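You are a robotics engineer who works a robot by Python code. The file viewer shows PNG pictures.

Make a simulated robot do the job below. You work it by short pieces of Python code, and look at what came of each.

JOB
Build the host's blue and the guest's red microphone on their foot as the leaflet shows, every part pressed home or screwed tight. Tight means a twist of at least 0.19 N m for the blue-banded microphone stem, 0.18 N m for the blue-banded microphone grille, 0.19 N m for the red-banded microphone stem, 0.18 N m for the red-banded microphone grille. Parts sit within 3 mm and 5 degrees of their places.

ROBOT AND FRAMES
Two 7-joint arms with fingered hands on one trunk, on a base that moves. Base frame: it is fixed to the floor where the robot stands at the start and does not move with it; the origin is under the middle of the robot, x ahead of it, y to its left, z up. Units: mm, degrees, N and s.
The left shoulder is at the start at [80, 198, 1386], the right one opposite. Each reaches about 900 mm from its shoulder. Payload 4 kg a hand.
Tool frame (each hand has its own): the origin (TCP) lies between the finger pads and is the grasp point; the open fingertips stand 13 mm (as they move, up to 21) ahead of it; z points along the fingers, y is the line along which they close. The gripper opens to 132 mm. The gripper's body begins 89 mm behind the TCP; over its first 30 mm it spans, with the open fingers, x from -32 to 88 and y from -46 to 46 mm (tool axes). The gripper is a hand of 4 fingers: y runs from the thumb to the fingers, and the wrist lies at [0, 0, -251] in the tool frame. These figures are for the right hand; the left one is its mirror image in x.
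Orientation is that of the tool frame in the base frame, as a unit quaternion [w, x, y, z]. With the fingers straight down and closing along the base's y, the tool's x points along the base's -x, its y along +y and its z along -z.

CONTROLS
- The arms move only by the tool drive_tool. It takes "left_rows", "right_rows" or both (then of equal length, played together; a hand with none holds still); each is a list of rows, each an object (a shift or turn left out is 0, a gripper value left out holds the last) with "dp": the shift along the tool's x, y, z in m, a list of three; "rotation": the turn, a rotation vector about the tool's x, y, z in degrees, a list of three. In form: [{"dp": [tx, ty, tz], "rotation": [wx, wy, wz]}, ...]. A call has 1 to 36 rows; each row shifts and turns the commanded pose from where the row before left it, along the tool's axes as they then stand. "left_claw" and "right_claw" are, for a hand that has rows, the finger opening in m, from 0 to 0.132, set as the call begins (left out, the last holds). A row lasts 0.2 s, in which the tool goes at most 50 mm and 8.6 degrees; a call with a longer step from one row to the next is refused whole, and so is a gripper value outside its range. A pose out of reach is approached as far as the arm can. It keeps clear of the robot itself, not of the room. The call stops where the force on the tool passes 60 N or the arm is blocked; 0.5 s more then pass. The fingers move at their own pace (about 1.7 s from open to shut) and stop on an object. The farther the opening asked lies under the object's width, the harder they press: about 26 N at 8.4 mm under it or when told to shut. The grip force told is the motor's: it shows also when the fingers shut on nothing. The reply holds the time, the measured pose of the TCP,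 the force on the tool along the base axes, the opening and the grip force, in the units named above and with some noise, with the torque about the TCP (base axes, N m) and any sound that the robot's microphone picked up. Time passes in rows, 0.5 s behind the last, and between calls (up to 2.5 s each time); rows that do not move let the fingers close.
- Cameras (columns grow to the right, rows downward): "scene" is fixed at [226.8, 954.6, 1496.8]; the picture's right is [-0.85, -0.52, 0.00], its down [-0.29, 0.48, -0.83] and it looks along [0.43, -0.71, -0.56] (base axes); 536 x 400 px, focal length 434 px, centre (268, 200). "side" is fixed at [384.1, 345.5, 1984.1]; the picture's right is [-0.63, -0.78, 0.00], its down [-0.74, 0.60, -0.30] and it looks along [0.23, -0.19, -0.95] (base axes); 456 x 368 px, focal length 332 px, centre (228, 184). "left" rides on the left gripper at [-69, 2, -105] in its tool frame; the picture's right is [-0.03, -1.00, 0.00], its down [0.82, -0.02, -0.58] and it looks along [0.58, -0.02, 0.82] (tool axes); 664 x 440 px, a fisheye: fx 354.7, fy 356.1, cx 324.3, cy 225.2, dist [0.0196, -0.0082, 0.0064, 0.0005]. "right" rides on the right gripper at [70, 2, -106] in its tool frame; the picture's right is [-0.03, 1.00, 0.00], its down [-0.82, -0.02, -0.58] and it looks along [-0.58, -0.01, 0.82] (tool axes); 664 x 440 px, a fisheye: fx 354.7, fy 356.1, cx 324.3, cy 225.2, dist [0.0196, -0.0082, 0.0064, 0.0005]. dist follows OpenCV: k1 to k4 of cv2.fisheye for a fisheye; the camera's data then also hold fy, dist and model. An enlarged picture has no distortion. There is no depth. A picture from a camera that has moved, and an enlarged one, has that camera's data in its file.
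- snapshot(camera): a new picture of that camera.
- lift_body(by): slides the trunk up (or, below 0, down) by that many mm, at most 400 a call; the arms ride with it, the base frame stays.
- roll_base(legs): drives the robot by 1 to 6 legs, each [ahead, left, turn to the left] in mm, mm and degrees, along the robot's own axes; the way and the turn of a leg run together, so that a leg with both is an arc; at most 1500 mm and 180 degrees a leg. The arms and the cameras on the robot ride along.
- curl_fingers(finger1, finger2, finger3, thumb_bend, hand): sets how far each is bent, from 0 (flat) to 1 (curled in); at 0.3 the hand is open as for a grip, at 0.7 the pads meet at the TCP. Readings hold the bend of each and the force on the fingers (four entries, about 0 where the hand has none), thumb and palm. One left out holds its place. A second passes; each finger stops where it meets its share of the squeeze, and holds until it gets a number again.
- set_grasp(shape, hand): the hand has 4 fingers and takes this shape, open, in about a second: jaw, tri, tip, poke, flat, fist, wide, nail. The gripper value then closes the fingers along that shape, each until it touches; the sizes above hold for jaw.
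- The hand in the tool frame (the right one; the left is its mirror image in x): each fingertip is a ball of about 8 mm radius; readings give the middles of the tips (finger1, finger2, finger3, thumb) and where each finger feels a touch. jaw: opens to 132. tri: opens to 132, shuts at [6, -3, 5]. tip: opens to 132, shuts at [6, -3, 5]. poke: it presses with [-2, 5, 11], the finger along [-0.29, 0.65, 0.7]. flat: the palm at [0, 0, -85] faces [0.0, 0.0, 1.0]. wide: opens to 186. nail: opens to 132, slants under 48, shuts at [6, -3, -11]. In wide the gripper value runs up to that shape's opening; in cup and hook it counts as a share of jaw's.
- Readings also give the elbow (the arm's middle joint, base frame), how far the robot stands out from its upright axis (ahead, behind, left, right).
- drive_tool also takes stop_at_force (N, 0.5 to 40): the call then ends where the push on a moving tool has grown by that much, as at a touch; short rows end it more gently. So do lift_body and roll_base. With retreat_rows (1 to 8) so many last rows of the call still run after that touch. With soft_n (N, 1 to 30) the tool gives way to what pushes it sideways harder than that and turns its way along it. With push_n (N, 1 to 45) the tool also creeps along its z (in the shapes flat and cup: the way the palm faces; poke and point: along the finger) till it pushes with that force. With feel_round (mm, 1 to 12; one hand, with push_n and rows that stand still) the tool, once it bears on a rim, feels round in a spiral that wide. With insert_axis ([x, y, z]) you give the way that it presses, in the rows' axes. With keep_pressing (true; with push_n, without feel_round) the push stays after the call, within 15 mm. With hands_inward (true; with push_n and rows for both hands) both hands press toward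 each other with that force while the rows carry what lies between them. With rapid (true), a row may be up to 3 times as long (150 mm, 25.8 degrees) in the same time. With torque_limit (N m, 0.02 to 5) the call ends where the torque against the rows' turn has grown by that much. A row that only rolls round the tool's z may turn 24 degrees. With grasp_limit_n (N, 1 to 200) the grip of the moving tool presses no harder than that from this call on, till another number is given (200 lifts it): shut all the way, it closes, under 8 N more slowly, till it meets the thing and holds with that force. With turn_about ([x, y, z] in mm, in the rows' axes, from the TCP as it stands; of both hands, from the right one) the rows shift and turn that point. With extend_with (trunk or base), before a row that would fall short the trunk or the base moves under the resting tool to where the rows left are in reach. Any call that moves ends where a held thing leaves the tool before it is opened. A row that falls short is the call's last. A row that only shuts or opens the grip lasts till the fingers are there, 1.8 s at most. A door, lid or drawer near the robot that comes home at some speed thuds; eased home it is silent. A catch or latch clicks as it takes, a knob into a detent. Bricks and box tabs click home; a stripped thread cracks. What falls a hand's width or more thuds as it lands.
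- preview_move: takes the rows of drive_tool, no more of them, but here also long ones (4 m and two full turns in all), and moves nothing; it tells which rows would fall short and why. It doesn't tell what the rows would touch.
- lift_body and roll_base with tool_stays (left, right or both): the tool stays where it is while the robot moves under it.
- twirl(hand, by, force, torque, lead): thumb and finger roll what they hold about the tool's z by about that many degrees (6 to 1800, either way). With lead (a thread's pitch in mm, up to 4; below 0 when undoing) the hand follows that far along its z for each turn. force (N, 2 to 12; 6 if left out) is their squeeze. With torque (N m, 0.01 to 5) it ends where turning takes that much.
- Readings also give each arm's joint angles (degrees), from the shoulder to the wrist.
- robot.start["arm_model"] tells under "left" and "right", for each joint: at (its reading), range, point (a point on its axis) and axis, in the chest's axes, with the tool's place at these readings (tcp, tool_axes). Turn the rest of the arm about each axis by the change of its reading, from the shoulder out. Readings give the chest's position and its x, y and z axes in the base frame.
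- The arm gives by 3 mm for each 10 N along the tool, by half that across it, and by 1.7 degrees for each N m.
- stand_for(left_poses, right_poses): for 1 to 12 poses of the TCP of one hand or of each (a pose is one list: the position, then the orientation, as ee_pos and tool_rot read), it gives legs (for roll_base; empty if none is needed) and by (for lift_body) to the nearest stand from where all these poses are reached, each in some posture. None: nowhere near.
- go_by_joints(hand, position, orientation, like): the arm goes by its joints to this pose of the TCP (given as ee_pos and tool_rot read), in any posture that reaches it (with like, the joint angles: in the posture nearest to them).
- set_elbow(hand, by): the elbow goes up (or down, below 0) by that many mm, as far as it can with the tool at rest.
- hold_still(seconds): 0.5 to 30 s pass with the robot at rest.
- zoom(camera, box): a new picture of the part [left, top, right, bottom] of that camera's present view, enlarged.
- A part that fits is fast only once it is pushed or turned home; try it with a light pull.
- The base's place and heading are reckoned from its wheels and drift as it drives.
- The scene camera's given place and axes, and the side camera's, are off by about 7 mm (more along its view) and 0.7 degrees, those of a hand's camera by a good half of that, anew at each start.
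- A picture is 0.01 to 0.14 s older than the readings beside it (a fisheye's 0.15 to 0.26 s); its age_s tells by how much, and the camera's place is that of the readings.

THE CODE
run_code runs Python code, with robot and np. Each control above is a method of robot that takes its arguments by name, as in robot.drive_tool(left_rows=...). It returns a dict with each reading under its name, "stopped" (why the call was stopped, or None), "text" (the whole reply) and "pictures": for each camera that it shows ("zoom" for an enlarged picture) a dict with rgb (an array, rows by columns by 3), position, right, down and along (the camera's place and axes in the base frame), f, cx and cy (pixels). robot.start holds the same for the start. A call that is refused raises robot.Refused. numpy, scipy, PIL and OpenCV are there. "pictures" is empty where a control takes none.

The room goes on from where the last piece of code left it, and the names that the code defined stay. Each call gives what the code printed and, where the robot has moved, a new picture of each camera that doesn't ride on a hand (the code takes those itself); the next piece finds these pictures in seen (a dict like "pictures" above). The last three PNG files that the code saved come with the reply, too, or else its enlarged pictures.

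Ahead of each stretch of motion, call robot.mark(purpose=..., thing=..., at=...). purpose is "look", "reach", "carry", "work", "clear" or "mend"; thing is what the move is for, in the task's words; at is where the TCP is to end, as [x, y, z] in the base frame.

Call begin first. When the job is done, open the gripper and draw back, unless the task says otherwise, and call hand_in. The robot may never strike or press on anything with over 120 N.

Request:
begin()

```text
The code runs in /workdir/runs/start0.
t: 0.0
left_ee_pos: [352.0, 163.5, 1038.7]
left_tool_rot: [0.0, 0.0, 1.0, 0.0]
left_ft_force: [0.3, -0.5, 1.0]
left_wrist_torque: [0.02, -0.05, 0.04]
left_width: 131.9
left_grasp_force: 0.1
left_shape: jaw
left_bend: [0.3, 0.3, 0.3, 0.3]
left_finger forces: [0.1, 0.0, 0.0, 0.0, 0.1, 0.0]
left_fingertips: [[-18.4, 74.2, 5.4], [17.9, 73.3, 4.9], [18.0, -74.2, 4.1], [-17.8, -73.8, 4.7]]
left_joint angles: [-7.2, -58.8, 95.1, 80.7, 109.5, 159.8, -153.3]
left_elbow: [65.5, 197.9, 1183.7]
right_ee_pos: [401.5, -430.9, 1007.5]
right_tool_rot: [0.0, 0.0, 1.0, 0.0]
right_ft_force: [-0.7, 0.5, 0.4]
right_wrist_torque: [0.0, -0.02, 0.02]
right_width: 131.9
right_grasp_force: 0.1
right_shape: jaw
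right_bend: [0.3, 0.3, 0.3, 0.3]
right_finger forces: [0.0, 0.0, 0.0, 0.0, 0.0, 0.1]
right_fingertips: [[18.0, 73.7, 4.5], [-18.6, 73.9, 5.2], [-18.0, -74.0, 4.6], [17.6, -73.8, 4.7]]
right_joint angles: [36.2, -16.5, 69.6, 63.9, 109.8, 159.6, -16.4]
right_elbow: [165.8, -259.7, 1151.7]
trunk travel left (down, up): [-795.0, 45.0]
robot x, y, heading: [0.2, -1.8, -0.1]
stands out: [457.0, 275.0, 275.0, 515.0]
chest position: [1.5, -1.2, 1385.6]
chest axes: [[1.0, 0.0, -0.0012], [0.0, 1.0, 0.0006], [0.0012, -0.0006, 1.0]]
at 0 s; pictures: scene, side
```

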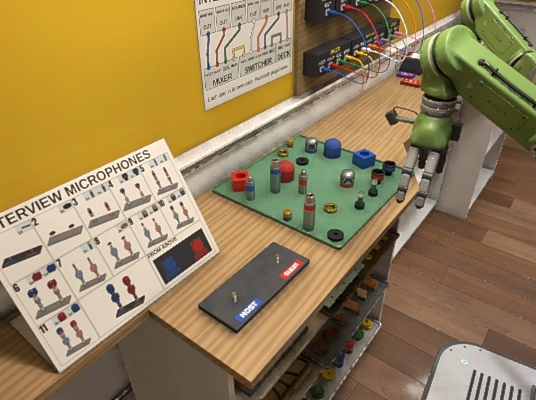

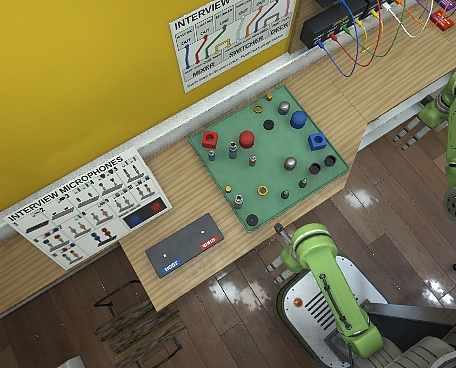

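```python
from PIL import Image
import numpy as np
print(robot.start.keys())
def save(p,name):
    Image.fromarray(p['rgb']).save(name)
def Z(cam,box,name=None):
    r=robot.zoom(camera=cam,box=box); p=r['pictures']['zoom']
    if name: save(p,name)
    return p
p=Z('scene',[0,130,230,380],'z1.png'); print(p['rgb'].shape,{k:v for k,v in p.items() if k!='rgb'})
p=Z('scene',[205,120,415,260],'z2.png')
p=Z('side',[180,80,360,240],'z3.png')
print(robot.start['arm_model'])
```

```text
dict_keys(['stopped', 'text', 't', 'left_ee_pos', 'left_tool_rot', 'left_ft_force', 'left_wrist_torque', 'left_width', 'left_grasp_force', 'left_shape', 'left_bend', 'left_finger forces', 'left_fingertips', 'left_joint angles', 'left_elbow', 'right_ee_pos', 'right_tool_rot', 'right_ft_force', 'right_wrist_torque', 'right_width', 'right_grasp_force', 'right_shape', 'right_bend', 'right_finger forces', 'right_fingertips', 'right_joint angles', 'right_elbow', 'trunk travel left (down, up)', 'robot x, y, heading', 'stands out', 'chest position', 'chest axes', 'pictures', 'arm_model'])
(400, 536, 3) {'position': array([ 226.8,  954.6, 1496.8]), 'right': array([-0.8545, -0.5195,  0.    ]), 'down': array([-0.2921,  0.4804, -0.827 ]), 'along': array([ 0.4296, -0.7066, -0.5622]), 'f': 694.3, 'cx': 428.8, 'cy': 112.0, 'age_s': 0.055}
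{'left': {'at': [-7.19, -58.76, 95.11, 80.69, 109.51, 159.83, -153.32], 'range': [[-107.0, 107.0], [-66.0, 124.0], [-26.0, 95.0], [2.0, 147.0], [-164.0, 164.0], [-164.0, 164.0], [-172.0, 172.0]], 'point': [[78.3, 198.4, 100.2], [78.4, 198.3, 0.1], [-64.0, 216.3, -87.2], [63.7, 200.1, -200.9], [166.2, 187.2, -188.5], [349.4, 164.1, -93.9], [349.6, 164.1, -163.9]], 'axis': [[-0.0012, 0.0006, 1.0], [-0.1252, -0.9921, 0.0004], [-0.1252, -0.9921, 0.0004], [-0.1252, -0.9921, 0.0004], [-0.8831, 0.1112, -0.4558], [-0.7746, 0.3894, 0.4984], [-0.0024, -0.0003, 1.0]], 'slides': [False, False, False, False, False, False, False], 'tcp': [350.0, 164.2, -345.3], 'tool_axes': [[-1.0, 0.001, -0.0024], [0.001, 1.0, 0.0003], [0.0024, 0.0003, -1.0]]}, 'right': {'at': [36.18, -16.52, 69.55, 63.91, 109.8, 159.59, -16.37], 'range': [[-107.0, 107.0], [-66.0, 124.0], [-26.0, 95.0], [2.0, 147.0], [-164.0, 164.0], [-164.0, 164.0], [-172.0, 172.0]], 'point': [[78.3, -196.7, 100.4], [78.4, -196.7, 0.3], [40.0, -168.6, -160.7], [165.9, -260.7, -232.7], [249.3, -321.7, -220.5], [398.5, -430.8, -126.2], [398.6, -430.9, -196.2]], 'axis': [[0.0012, -0.0006, -1.0], [-0.5903, -0.8071, -0.0002], [-0.5903, -0.8071, -0.0002], [-0.5903, -0.8071, -0.0002], [0.719, -0.526, 0.4542], [0.8316, -0.2447, -0.4986], [0.0017, -0.0008, -1.0]], 'slides': [False, False, False, False, False, False, False], 'tcp': [398.9, -431.0, -377.6], 'tool_axes': [[-1.0, 0.0002, -0.0017], [0.0002, 1.0, -0.0008], [0.0017, -0.0008, -1.0]]}}
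at 0 s; pictures: z1.png, z2.png, z3.png
```

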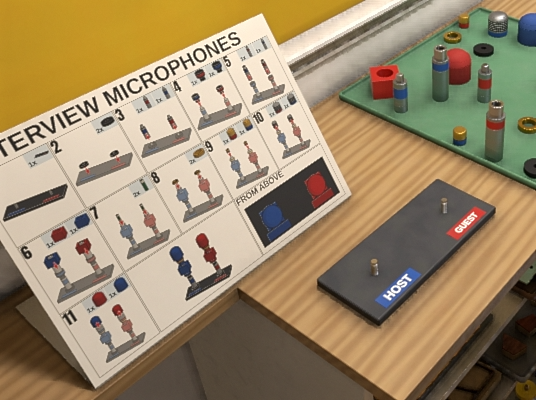

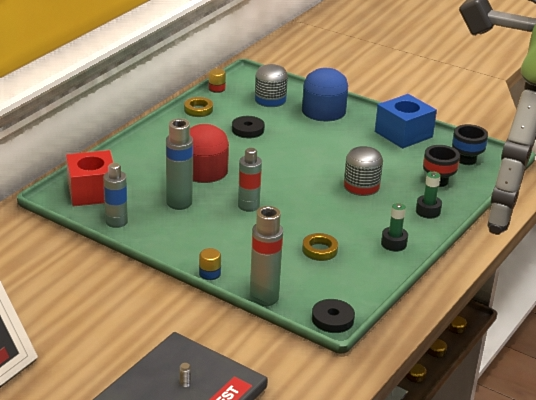

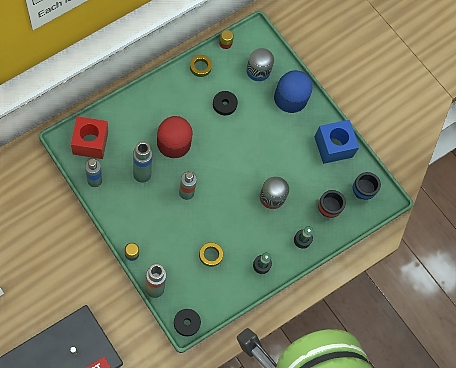

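```python
import cv2
def ZS(cam,box,name,s=2):
    p=Z(cam,box); im=cv2.resize(p['rgb'],None,fx=s,fy=s,interpolation=cv2.INTER_CUBIC); Image.fromarray(im).save(name); return p
ZS('scene',[0,195,90,285],'z1.png');ZS('scene',[70,165,160,255],'z2.png');ZS('scene',[130,150,220,240],'z3.png')
```

```text
at 0 s; pictures: z1.png, z2.png, z3.png
```

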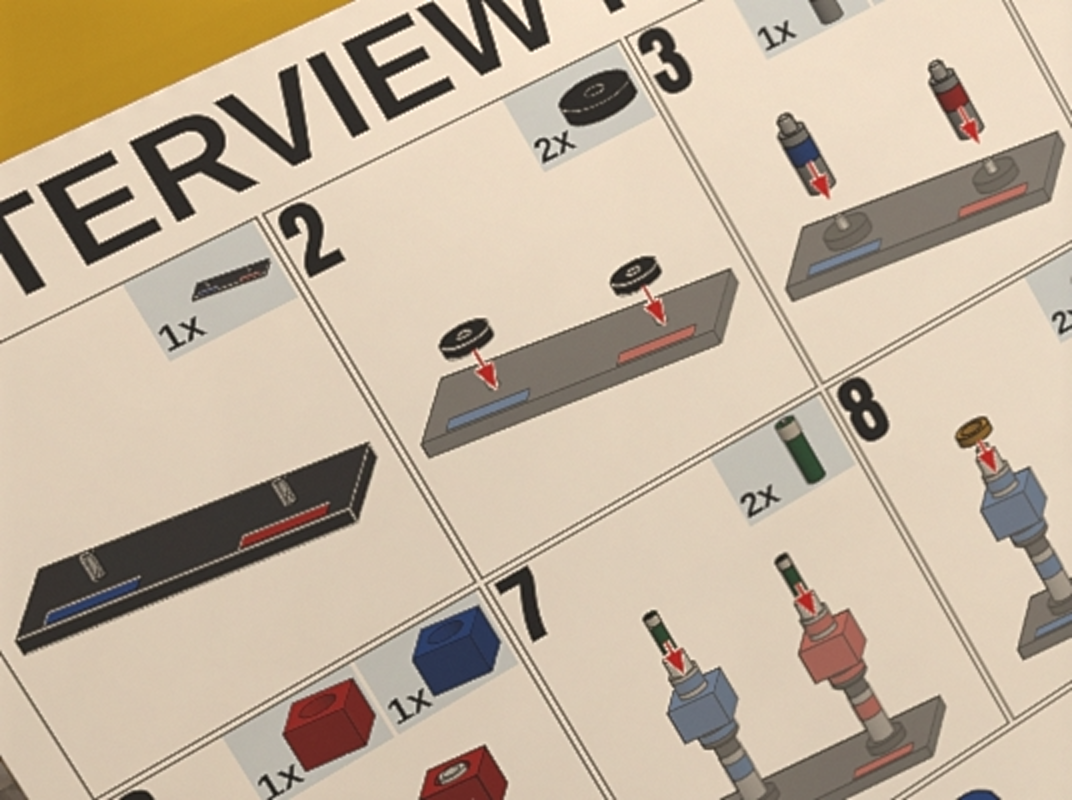

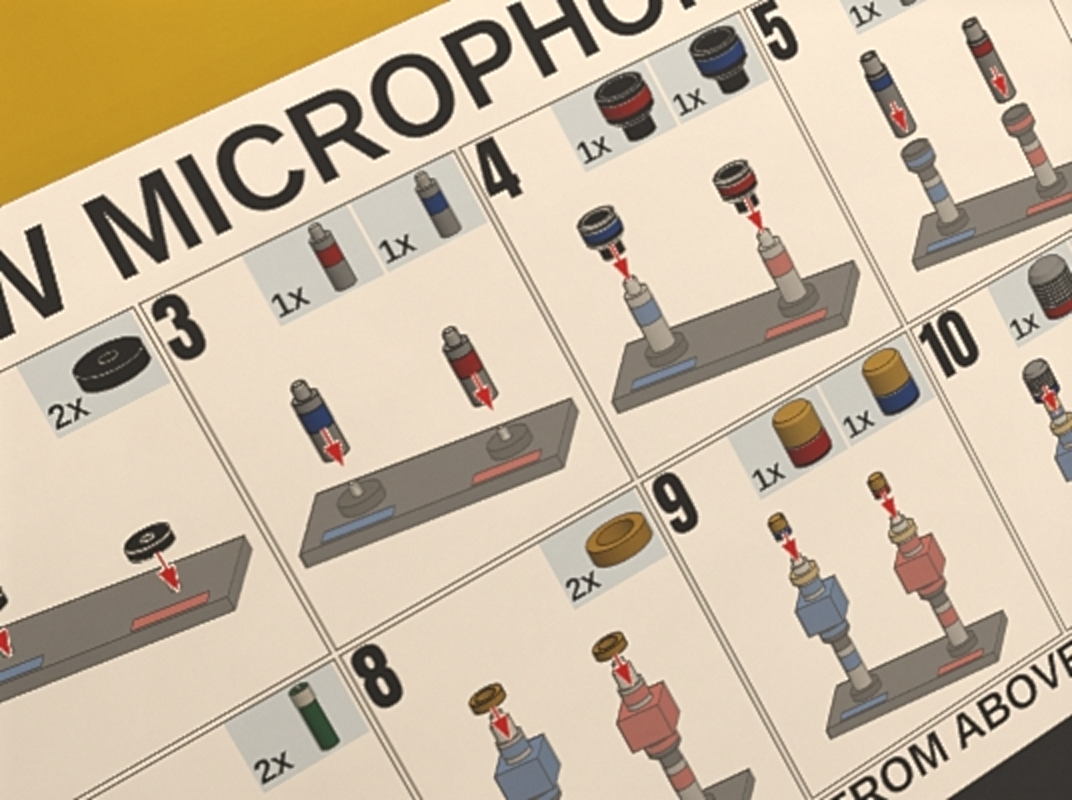

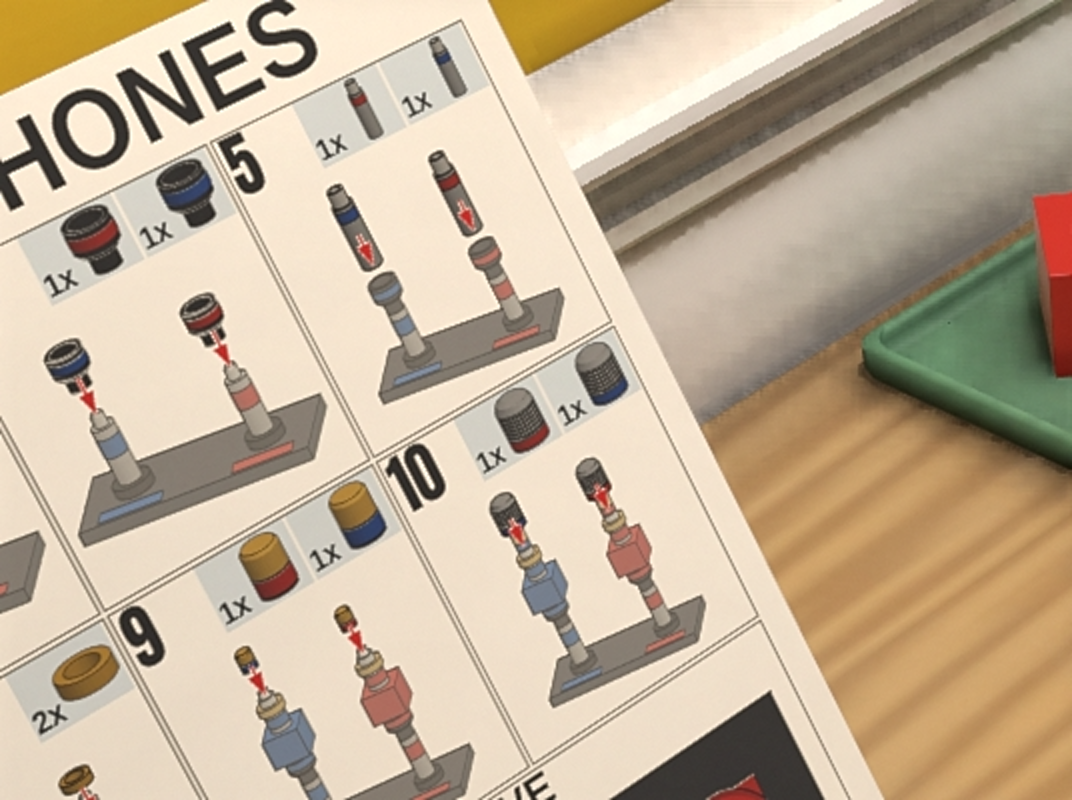

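```python
ZS('scene',[10,255,110,365],'z1.png');ZS('scene',[70,220,170,320],'z2.png');ZS('scene',[130,205,225,300],'z3.png')
```

```text
at 0 s; pictures: z1.png, z2.png, z3.png
```

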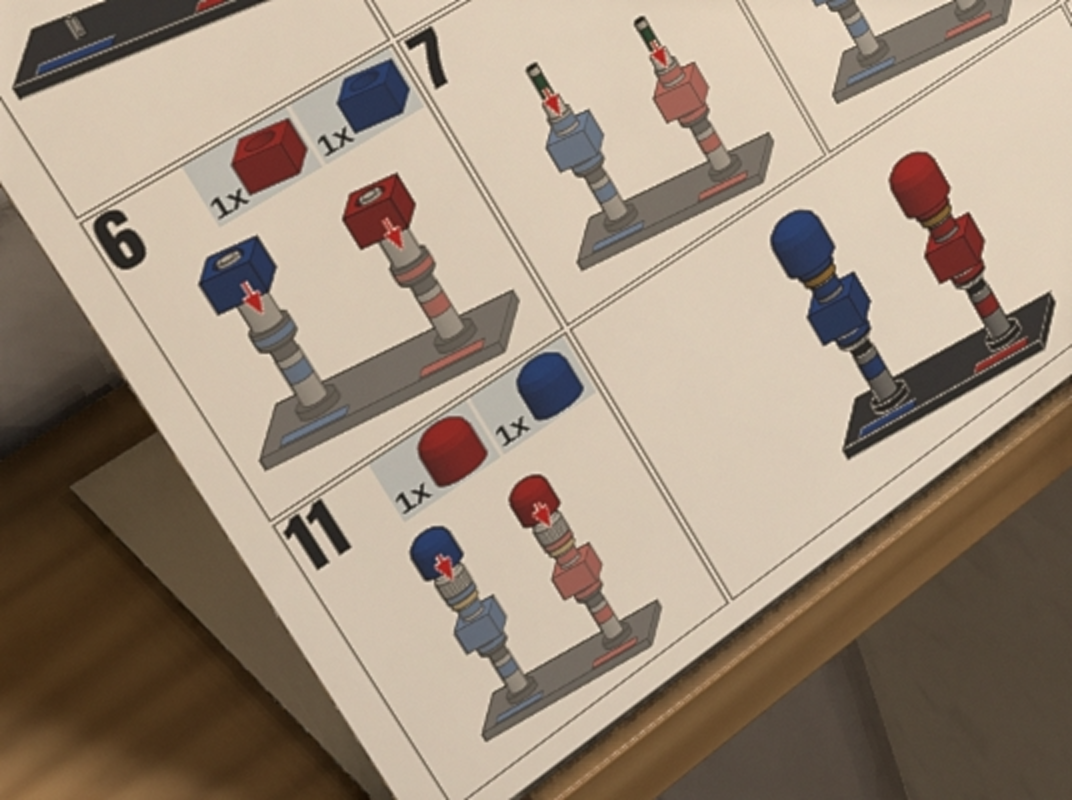

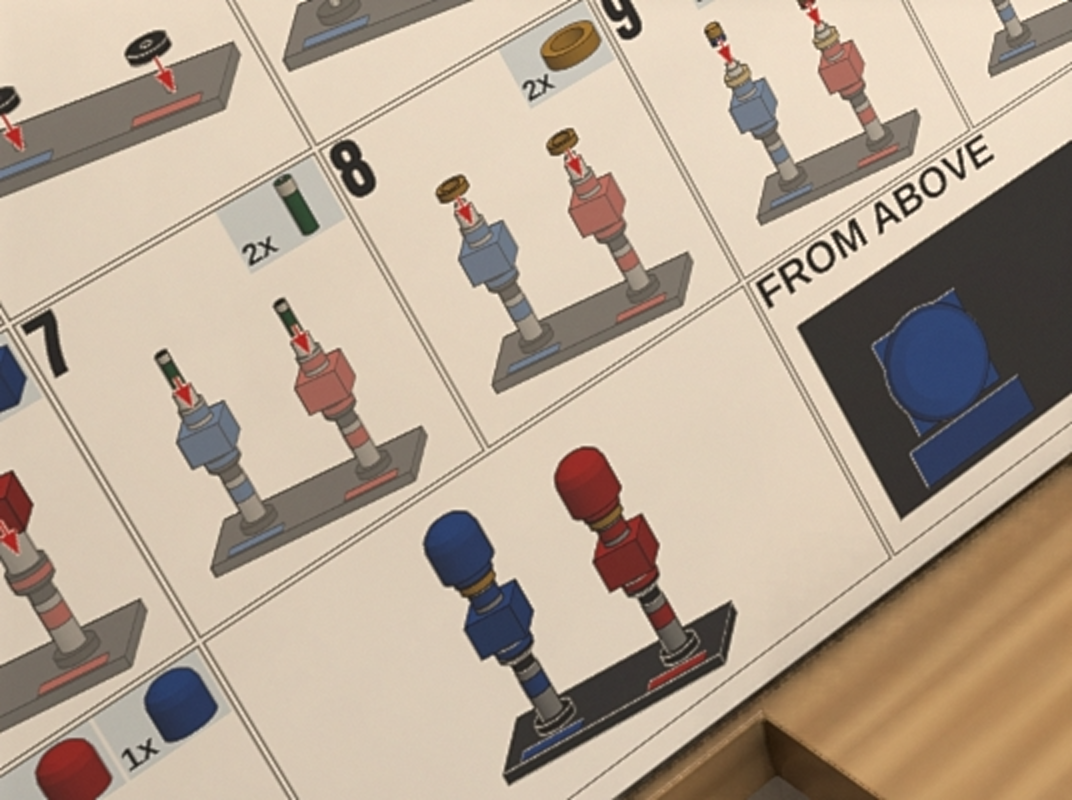

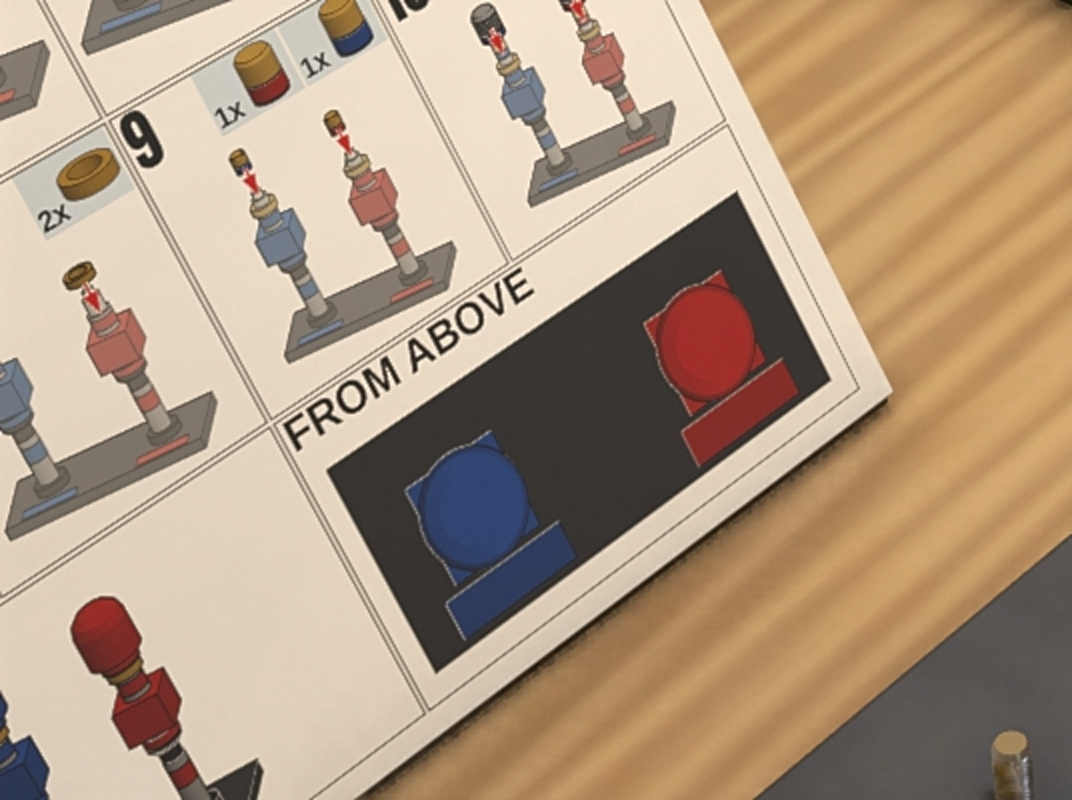

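```python
pA=ZS('scene',[222,150,312,217],'z1.png');pB=ZS('scene',[270,180,360,247],'z2.png');pC=ZS('scene',[320,140,410,215],'z3.png')
```

```text
at 0 s; pictures: z1.png, z2.png, z3.png
```

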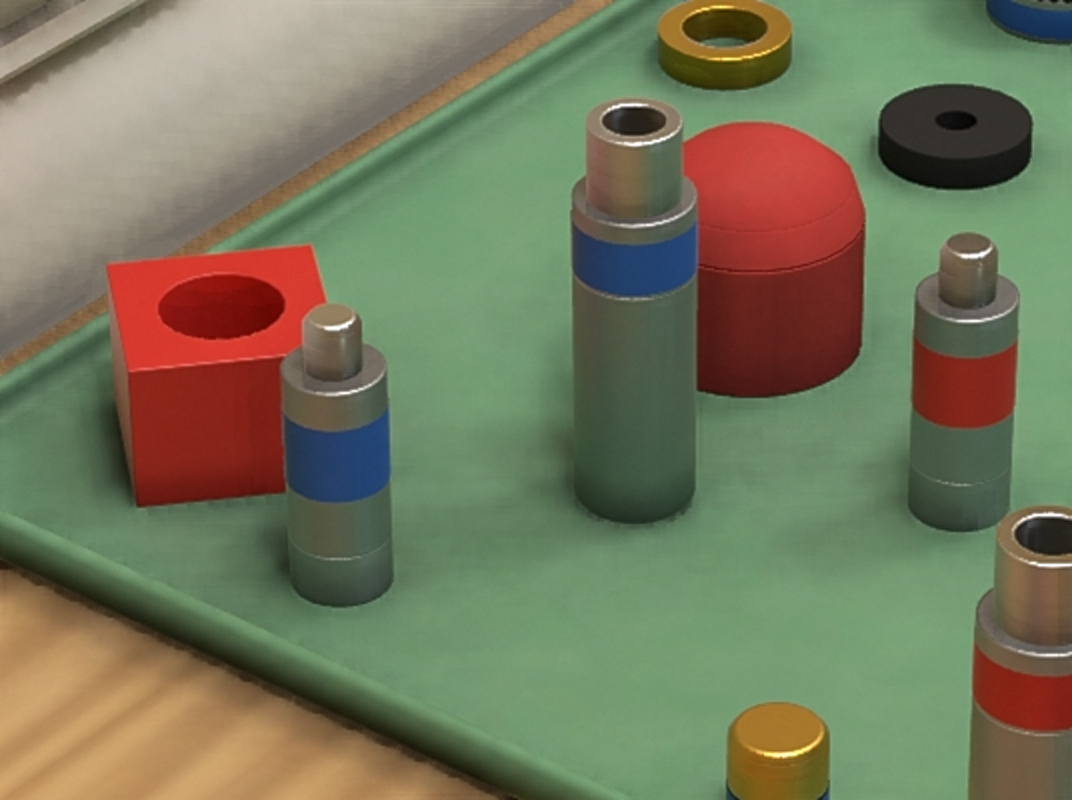

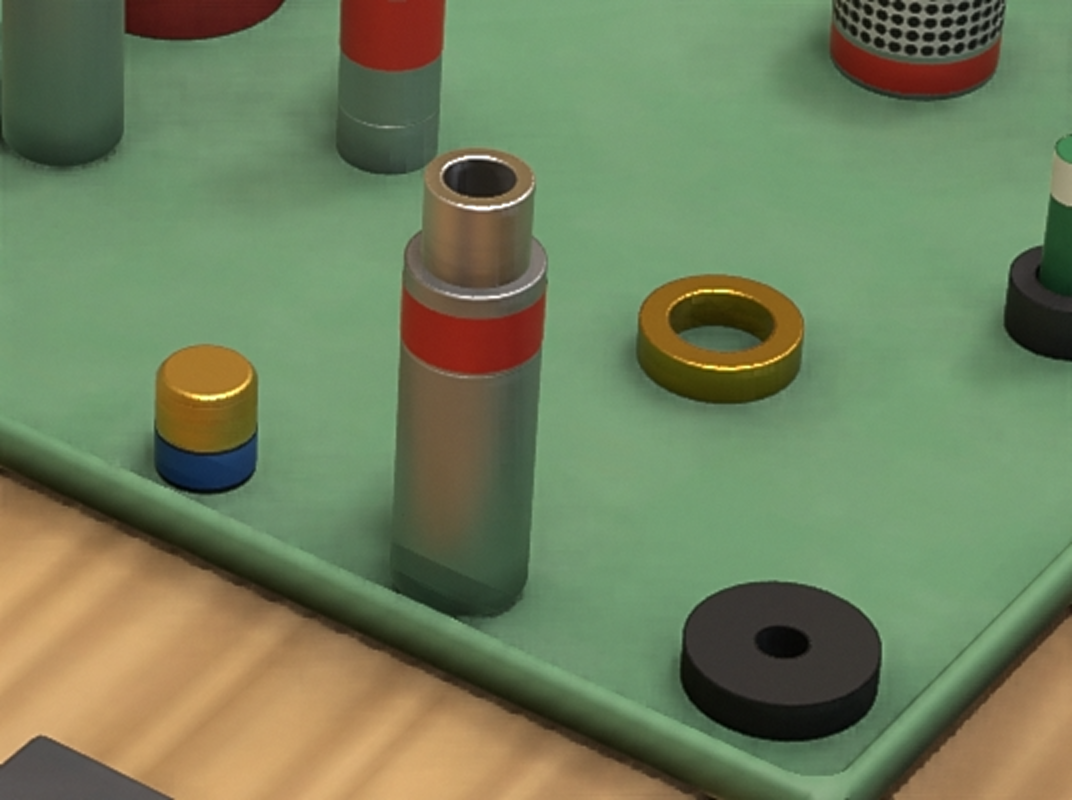

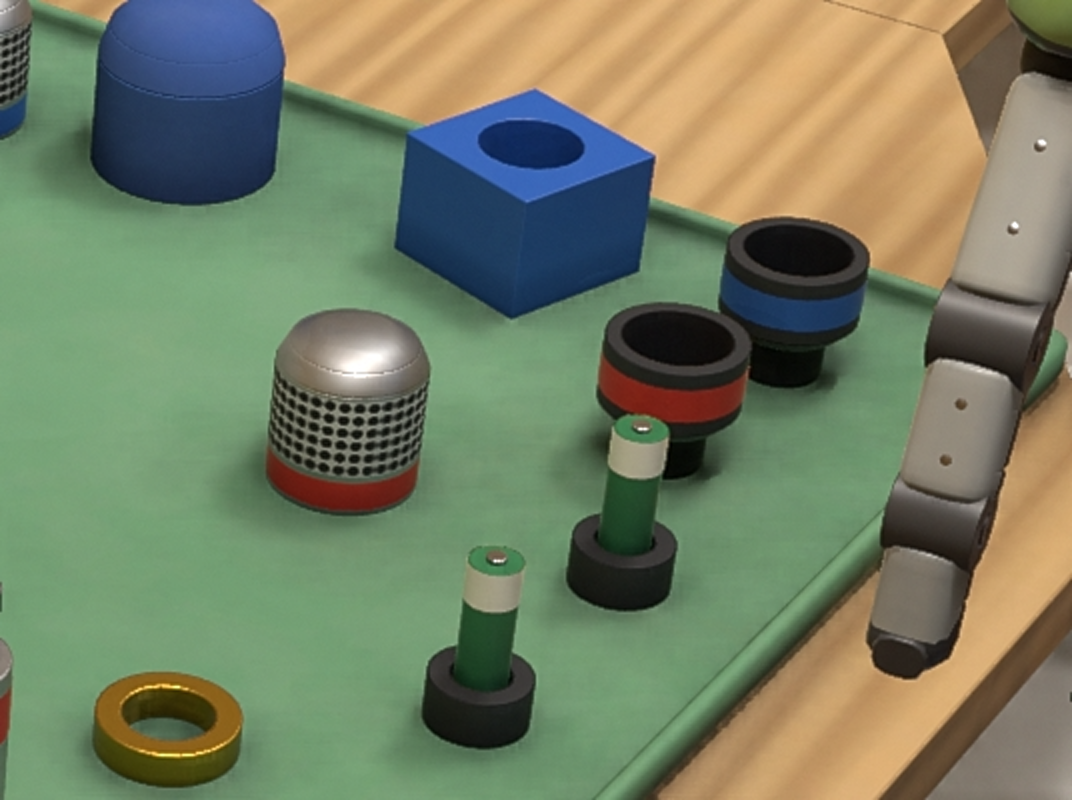

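```python
pD=ZS('scene',[270,125,360,192],'z1.png');pE=ZS('scene',[195,240,315,335],'z2.png');pF=ZS('side',[140,205,230,285],'z3.png')
```

```text
at 0 s; pictures: z1.png, z2.png, z3.png
```

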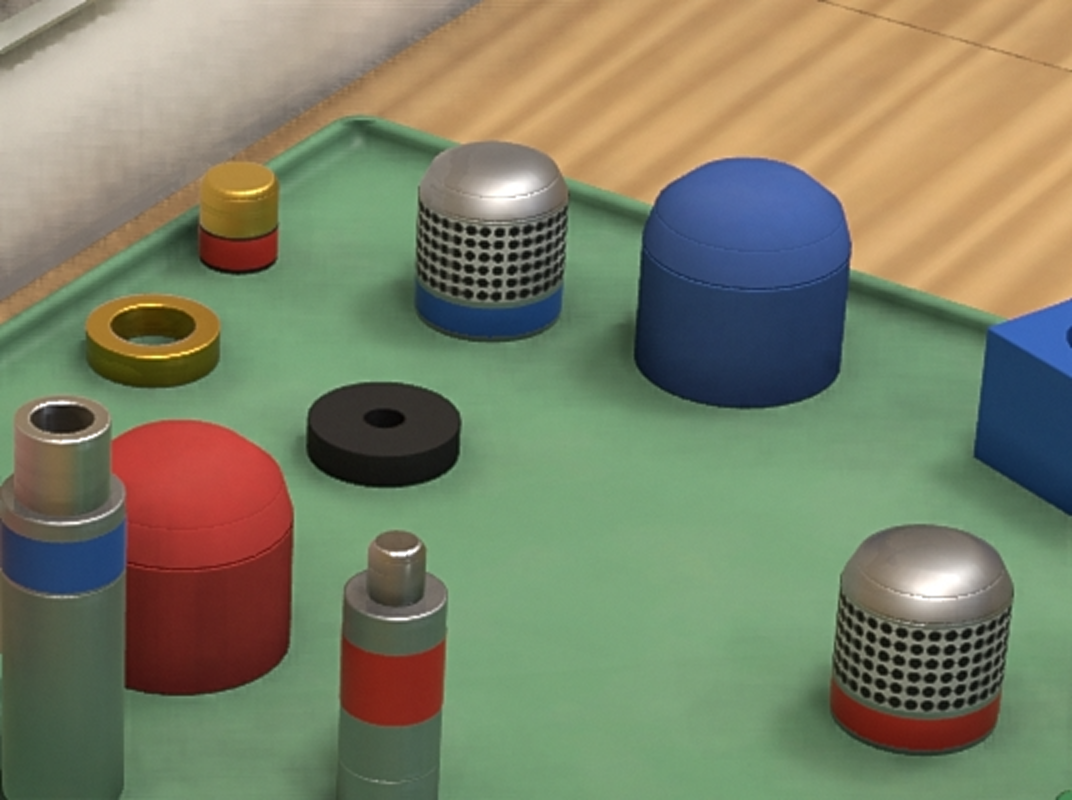

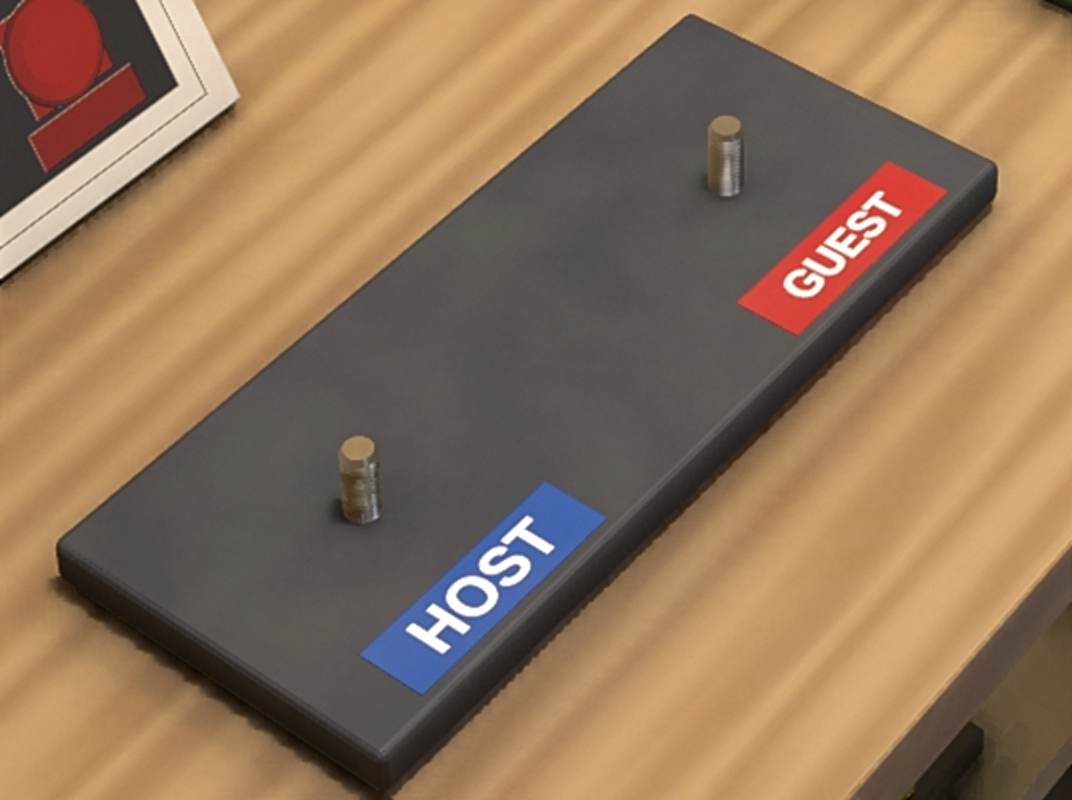

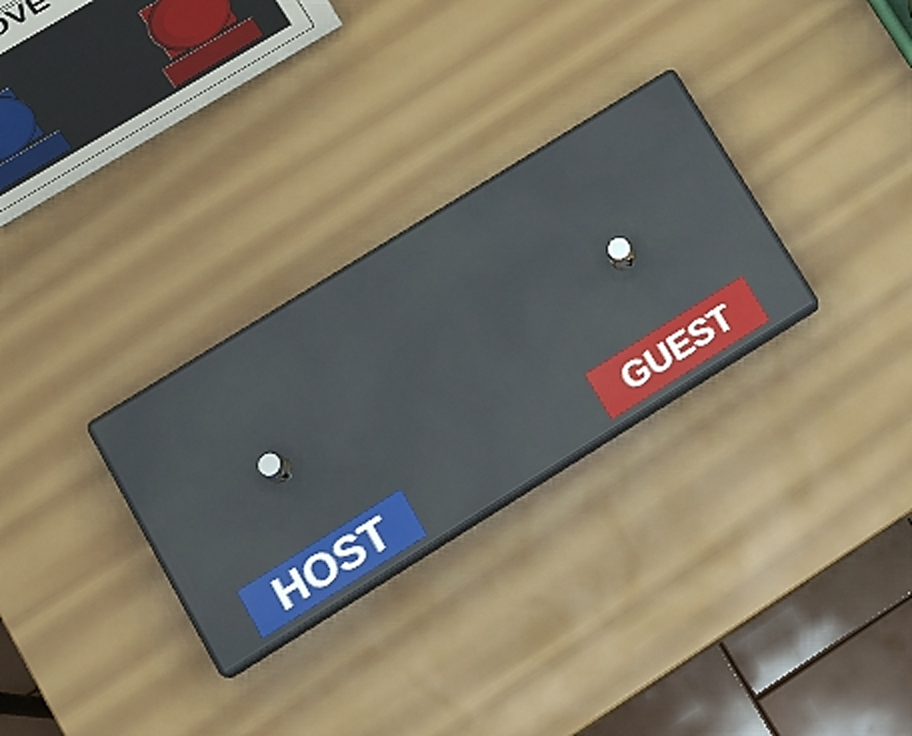

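```python
pG=ZS('side',[195,115,275,180],'z1.png');pH=ZS('side',[215,170,295,235],'z2.png');pI=ZS('side',[270,120,350,200],'z3.png')
```

```text
at 0 s; pictures: z1.png, z2.png, z3.png
```

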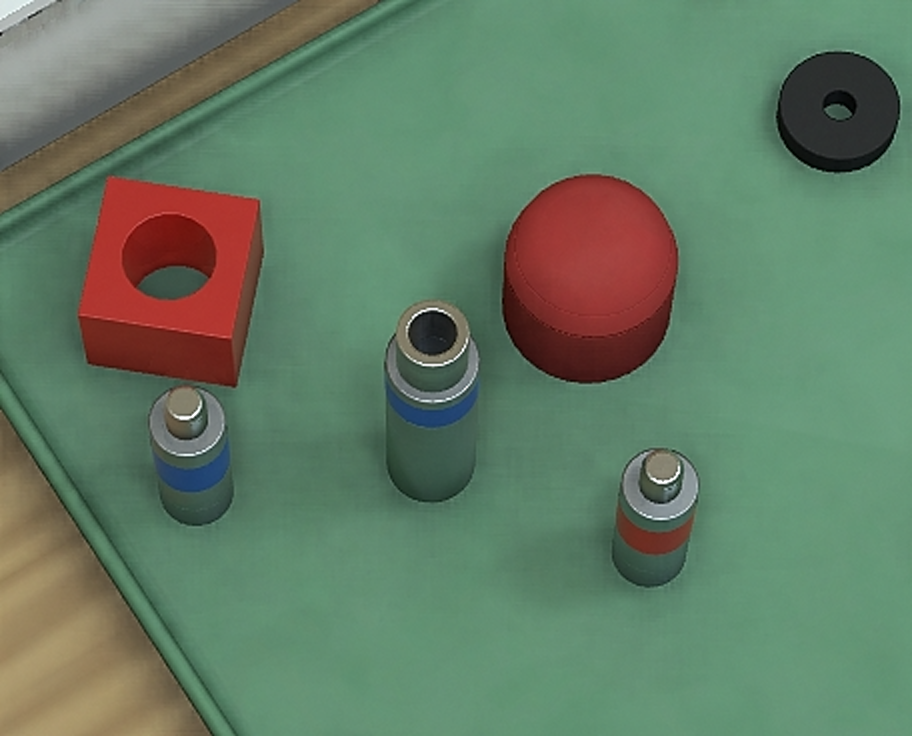

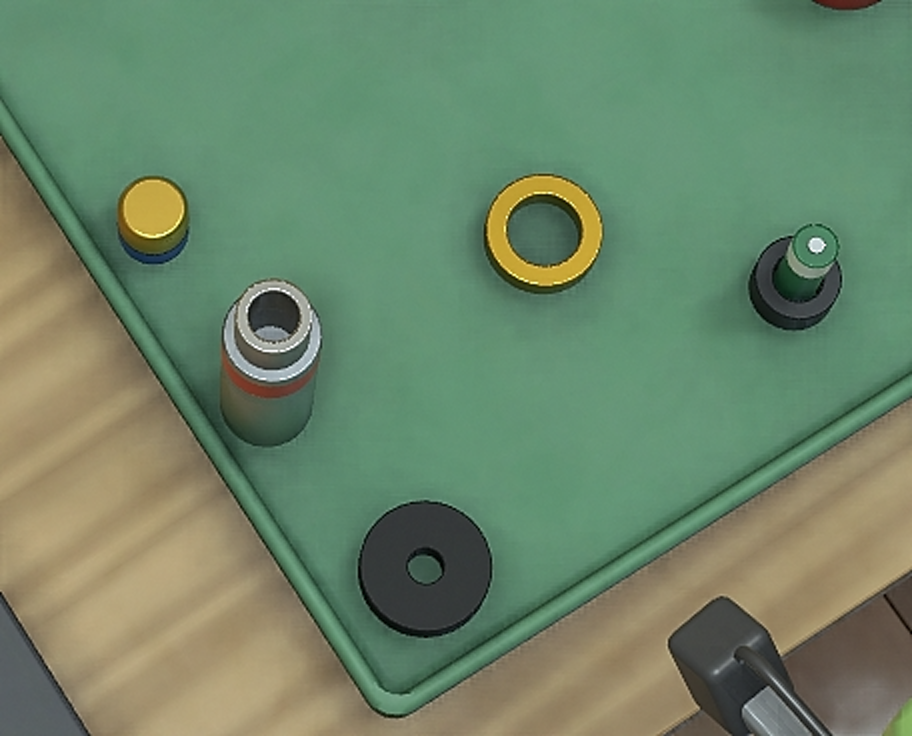

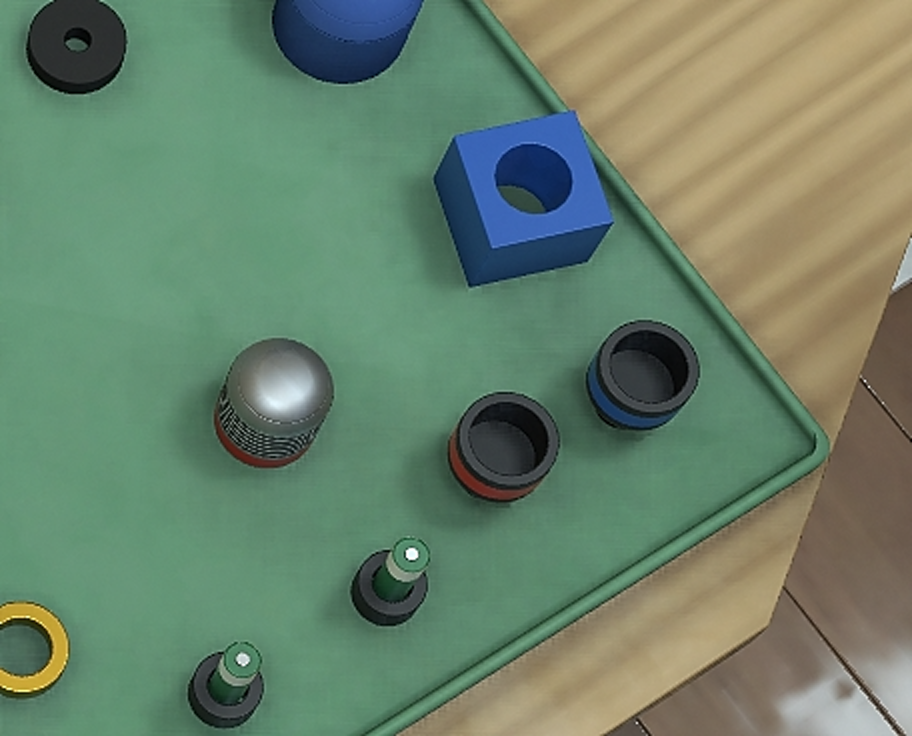

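```python
def ray(p,u,v,s=2):
    u=u/s;v=v/s
    d=np.array(p['along'])+np.array(p['right'])*(u-p['cx'])/p['f']+np.array(p['down'])*(v-p['cy'])/p.get('fy',p['f'])
    return np.array(p['position'],float),d/np.linalg.norm(d)
def tri(rs):
    A=np.zeros((3,3));b=np.zeros(3)
    for o,d in rs:
        M=np.eye(3)-np.outer(d,d);A+=M;b+=M@o
    x=np.linalg.solve(A,b)
    return x,[float(np.linalg.norm((np.eye(3)-np.outer(d,d))@(x-o))) for o,d in rs]
def onz(r,z):
    o,d=r;return o+d*(z-o[2])/d[2]
pJ=ZS('side',[250,80,330,145],'z1.png')
C={'stemB':((pA,332,319),(pG,184,404)),'bodyB':((pA,635,120),(pG,433,332)),'stemR':((pA,969,246),(pG,662,467)),'pad2':((pA,955,120),(pG,839,105)),'cubeR':((pA,222,306),(pG,169,256)),
'bodyR':((pB,479,179),(pH,274,314)),'capB':((pB,206,369),(pH,153,207)),'ring1':((pB,721,321),(pH,544,231)),'pad1':((pB,782,641),(pH,425,565)),
'cell1':((pC,496,556),(pI,241,659)),'cell2':((pC,641,427),(pI,411,553)),'clipR':((pC,677,338),(pI,508,440)),'clipB':((pC,798,250),(pI,648,368)),'cubeB':((pC,531,143),(pI,533,178)),
'studB':((pE,358,447),(pF,269,464)),'studR':((pE,726,125),(pF,619,248)),
'f1':((pE,60,545),(pF,91,428)),'f2':((pE,692,16),(pF,672,71)),'f3':((pE,995,166),(pF,815,299)),'f4':((pE,385,755),(pF,226,672))}
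for k,v in C.items():
    x,e=tri([ray(*a) for a in v]);print(k,x.round(1),np.round(e,1))
l=robot.snapshot(camera='left');pl=l['pictures']['left'];save(pl,'z2.png');print({k:v for k,v in pl.items() if k!='rgb'})
r=robot.snapshot(camera='right');pr=r['pictures']['right'];save(pr,'z3.png')
```

```text
stemB [802.6  92.6 869.3] [6.5 6.5]
bodyB [760.7  24.3 902.2] [6.7 6.7]
stemR [689.  -11.8 871.7] [6.8 6.8]
pad2 [ 770.7 -167.7  808.7] [7.1 7.1]
cubeR [860.4  55.6 835.8] [6.5 6.5]
bodyR [596.2 133.1 902.7] [6.8 6.8]
capB [663.3 125.2 824.1] [6.9 6.9]
ring1 [580.4  28.6 809.6] [7.1 7.1]
pad1 [520.5 129.9 809.5] [6.8 6.8]
cell1 [516.7 -23.1 851. ] [6.9 6.9]
cell2 [ 507.  -103.8  850.4] [7. 7.]
clipR [ 518.6 -169.9  841. ] [7.3 7.3]
clipB [ 505.4 -234.3  842. ] [7.3 7.3]
cubeB [ 594.9 -256.8  841.4] [7.2 7.2]
studB [612.1 445.7 829.9] [6.1 6.1]
studR [594.3 295.5 829.9] [6.5 6.5]
f1 [670.3 492.6 805.9] [6.2 6.2]
f2 [640.6 235.5 805.8] [6.5 6.5]
f3 [535.2 247.7 805.9] [6.2 6.2]
f4 [564.9 504.2 806.5] [5.9 5.9]
{'position': array([ 421.1,  163.9, 1144. ]), 'right': array([ 2.460e-02, -9.997e-01, -7.000e-04]), 'down': array([-0.816 , -0.0205,  0.5777]), 'along': array([-0.5776, -0.0136, -0.8162]), 'f': 354.7, 'cx': 324.3, 'cy': 225.2, 'fy': 356.1, 'dist': array([ 0.0196, -0.0082,  0.0064,  0.0005]), 'model': 'fisheye', 'age_s': 0.226}
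at 0 s; pictures: z1.png, z2.png, z3.png
```

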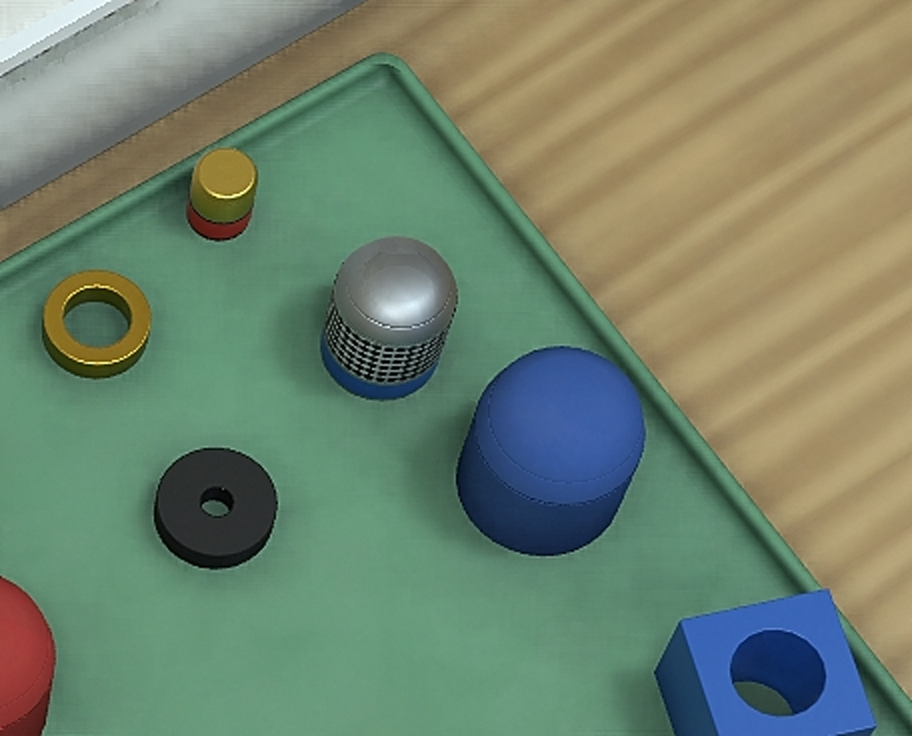

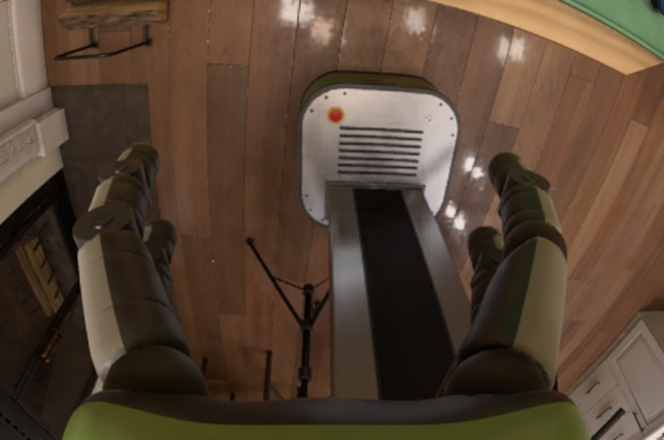

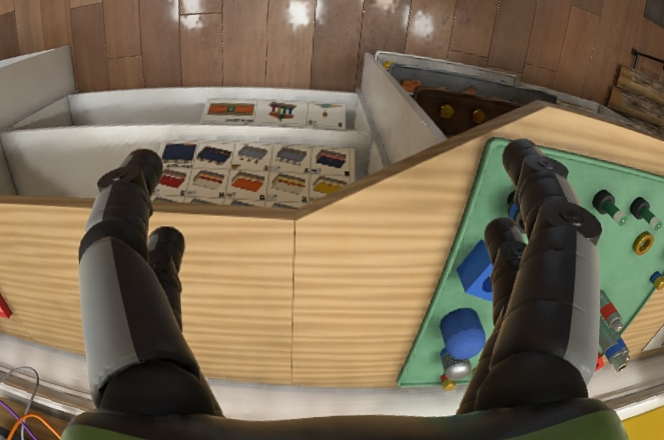

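```python
from scipy.spatial.transform import Rotation as Rot
from scipy.optimize import least_squares
AM=robot.start['arm_model']
def fk(h,q,full=False):
    m=AM[h];R=np.eye(3);t=np.zeros(3);pts=[]
    for i in range(7):
        a=np.array(m['axis'][i]);a=a/np.linalg.norm(a);p=np.array(m['point'][i])
        pts.append(R@p+t)
        Ri=Rot.from_rotvec(a*np.radians(q[i]-m['at'][i])).as_matrix()
        t=t+R@(p-Ri@p);R=R@Ri
    T=R@np.array(m['tcp'])+t;RR=R@np.array(m['tool_axes']).T
    return (T,RR,pts) if full else (T,RR)
# wrist reach in the arm's plane
best={}
rng=AM['left']['range']
sh=np.array(AM['left']['point'][1])
import itertools
W=[]
for q2 in np.arange(-66,124.1,6):
  for q3 in np.arange(-26,95.1,11):
    for q4 in np.arange(2,147.1,10):
        T,RR,pts=fk('left',[0,q2,q3,q4,0,0,0],True)
        w=pts[5]-sh;f=pts[5]-pts[4];f/=np.linalg.norm(f)
        if f[2]<0.45: W.append((w[0],w[2]))
W=np.array(W)
for z in range(-450,201,50):
    s=W[(abs(W[:,1]-z)<12)&(W[:,0]>0)]
    if len(s):print(z,s[:,0].min().round(),s[:,0].max().round())
ZS('side',[110,150,400,368],'z1.png');ZS('scene',[200,180,536,400],'z2.png')
pp=Z('left',[230,0,560,230]);save(pp,'z3.png');print({k:v for k,v in pp.items() if k!='rgb'})
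```

```text
-450 28.0 469.0
-400 28.0 508.0
-350 14.0 547.0
-300 3.0 575.0
-250 20.0 597.0
-200 98.0 616.0
-150 190.0 631.0
-100 335.0 638.0
-50 428.0 643.0
0 502.0 647.0
50 513.0 644.0
100 2.0 638.0
150 1.0 629.0
200 1.0 617.0
{'position': array([ 421.1,  163.9, 1144. ]), 'right': array([ 2.460e-02, -9.997e-01, -7.000e-04]), 'down': array([-0.816 , -0.0205,  0.5777]), 'along': array([-0.5776, -0.0136, -0.8162]), 'f': 537.7, 'cx': 168.5, 'cy': 563.3, 'age_s': 0.226}
at 0 s; pictures: z1.png, z2.png, z3.png
```

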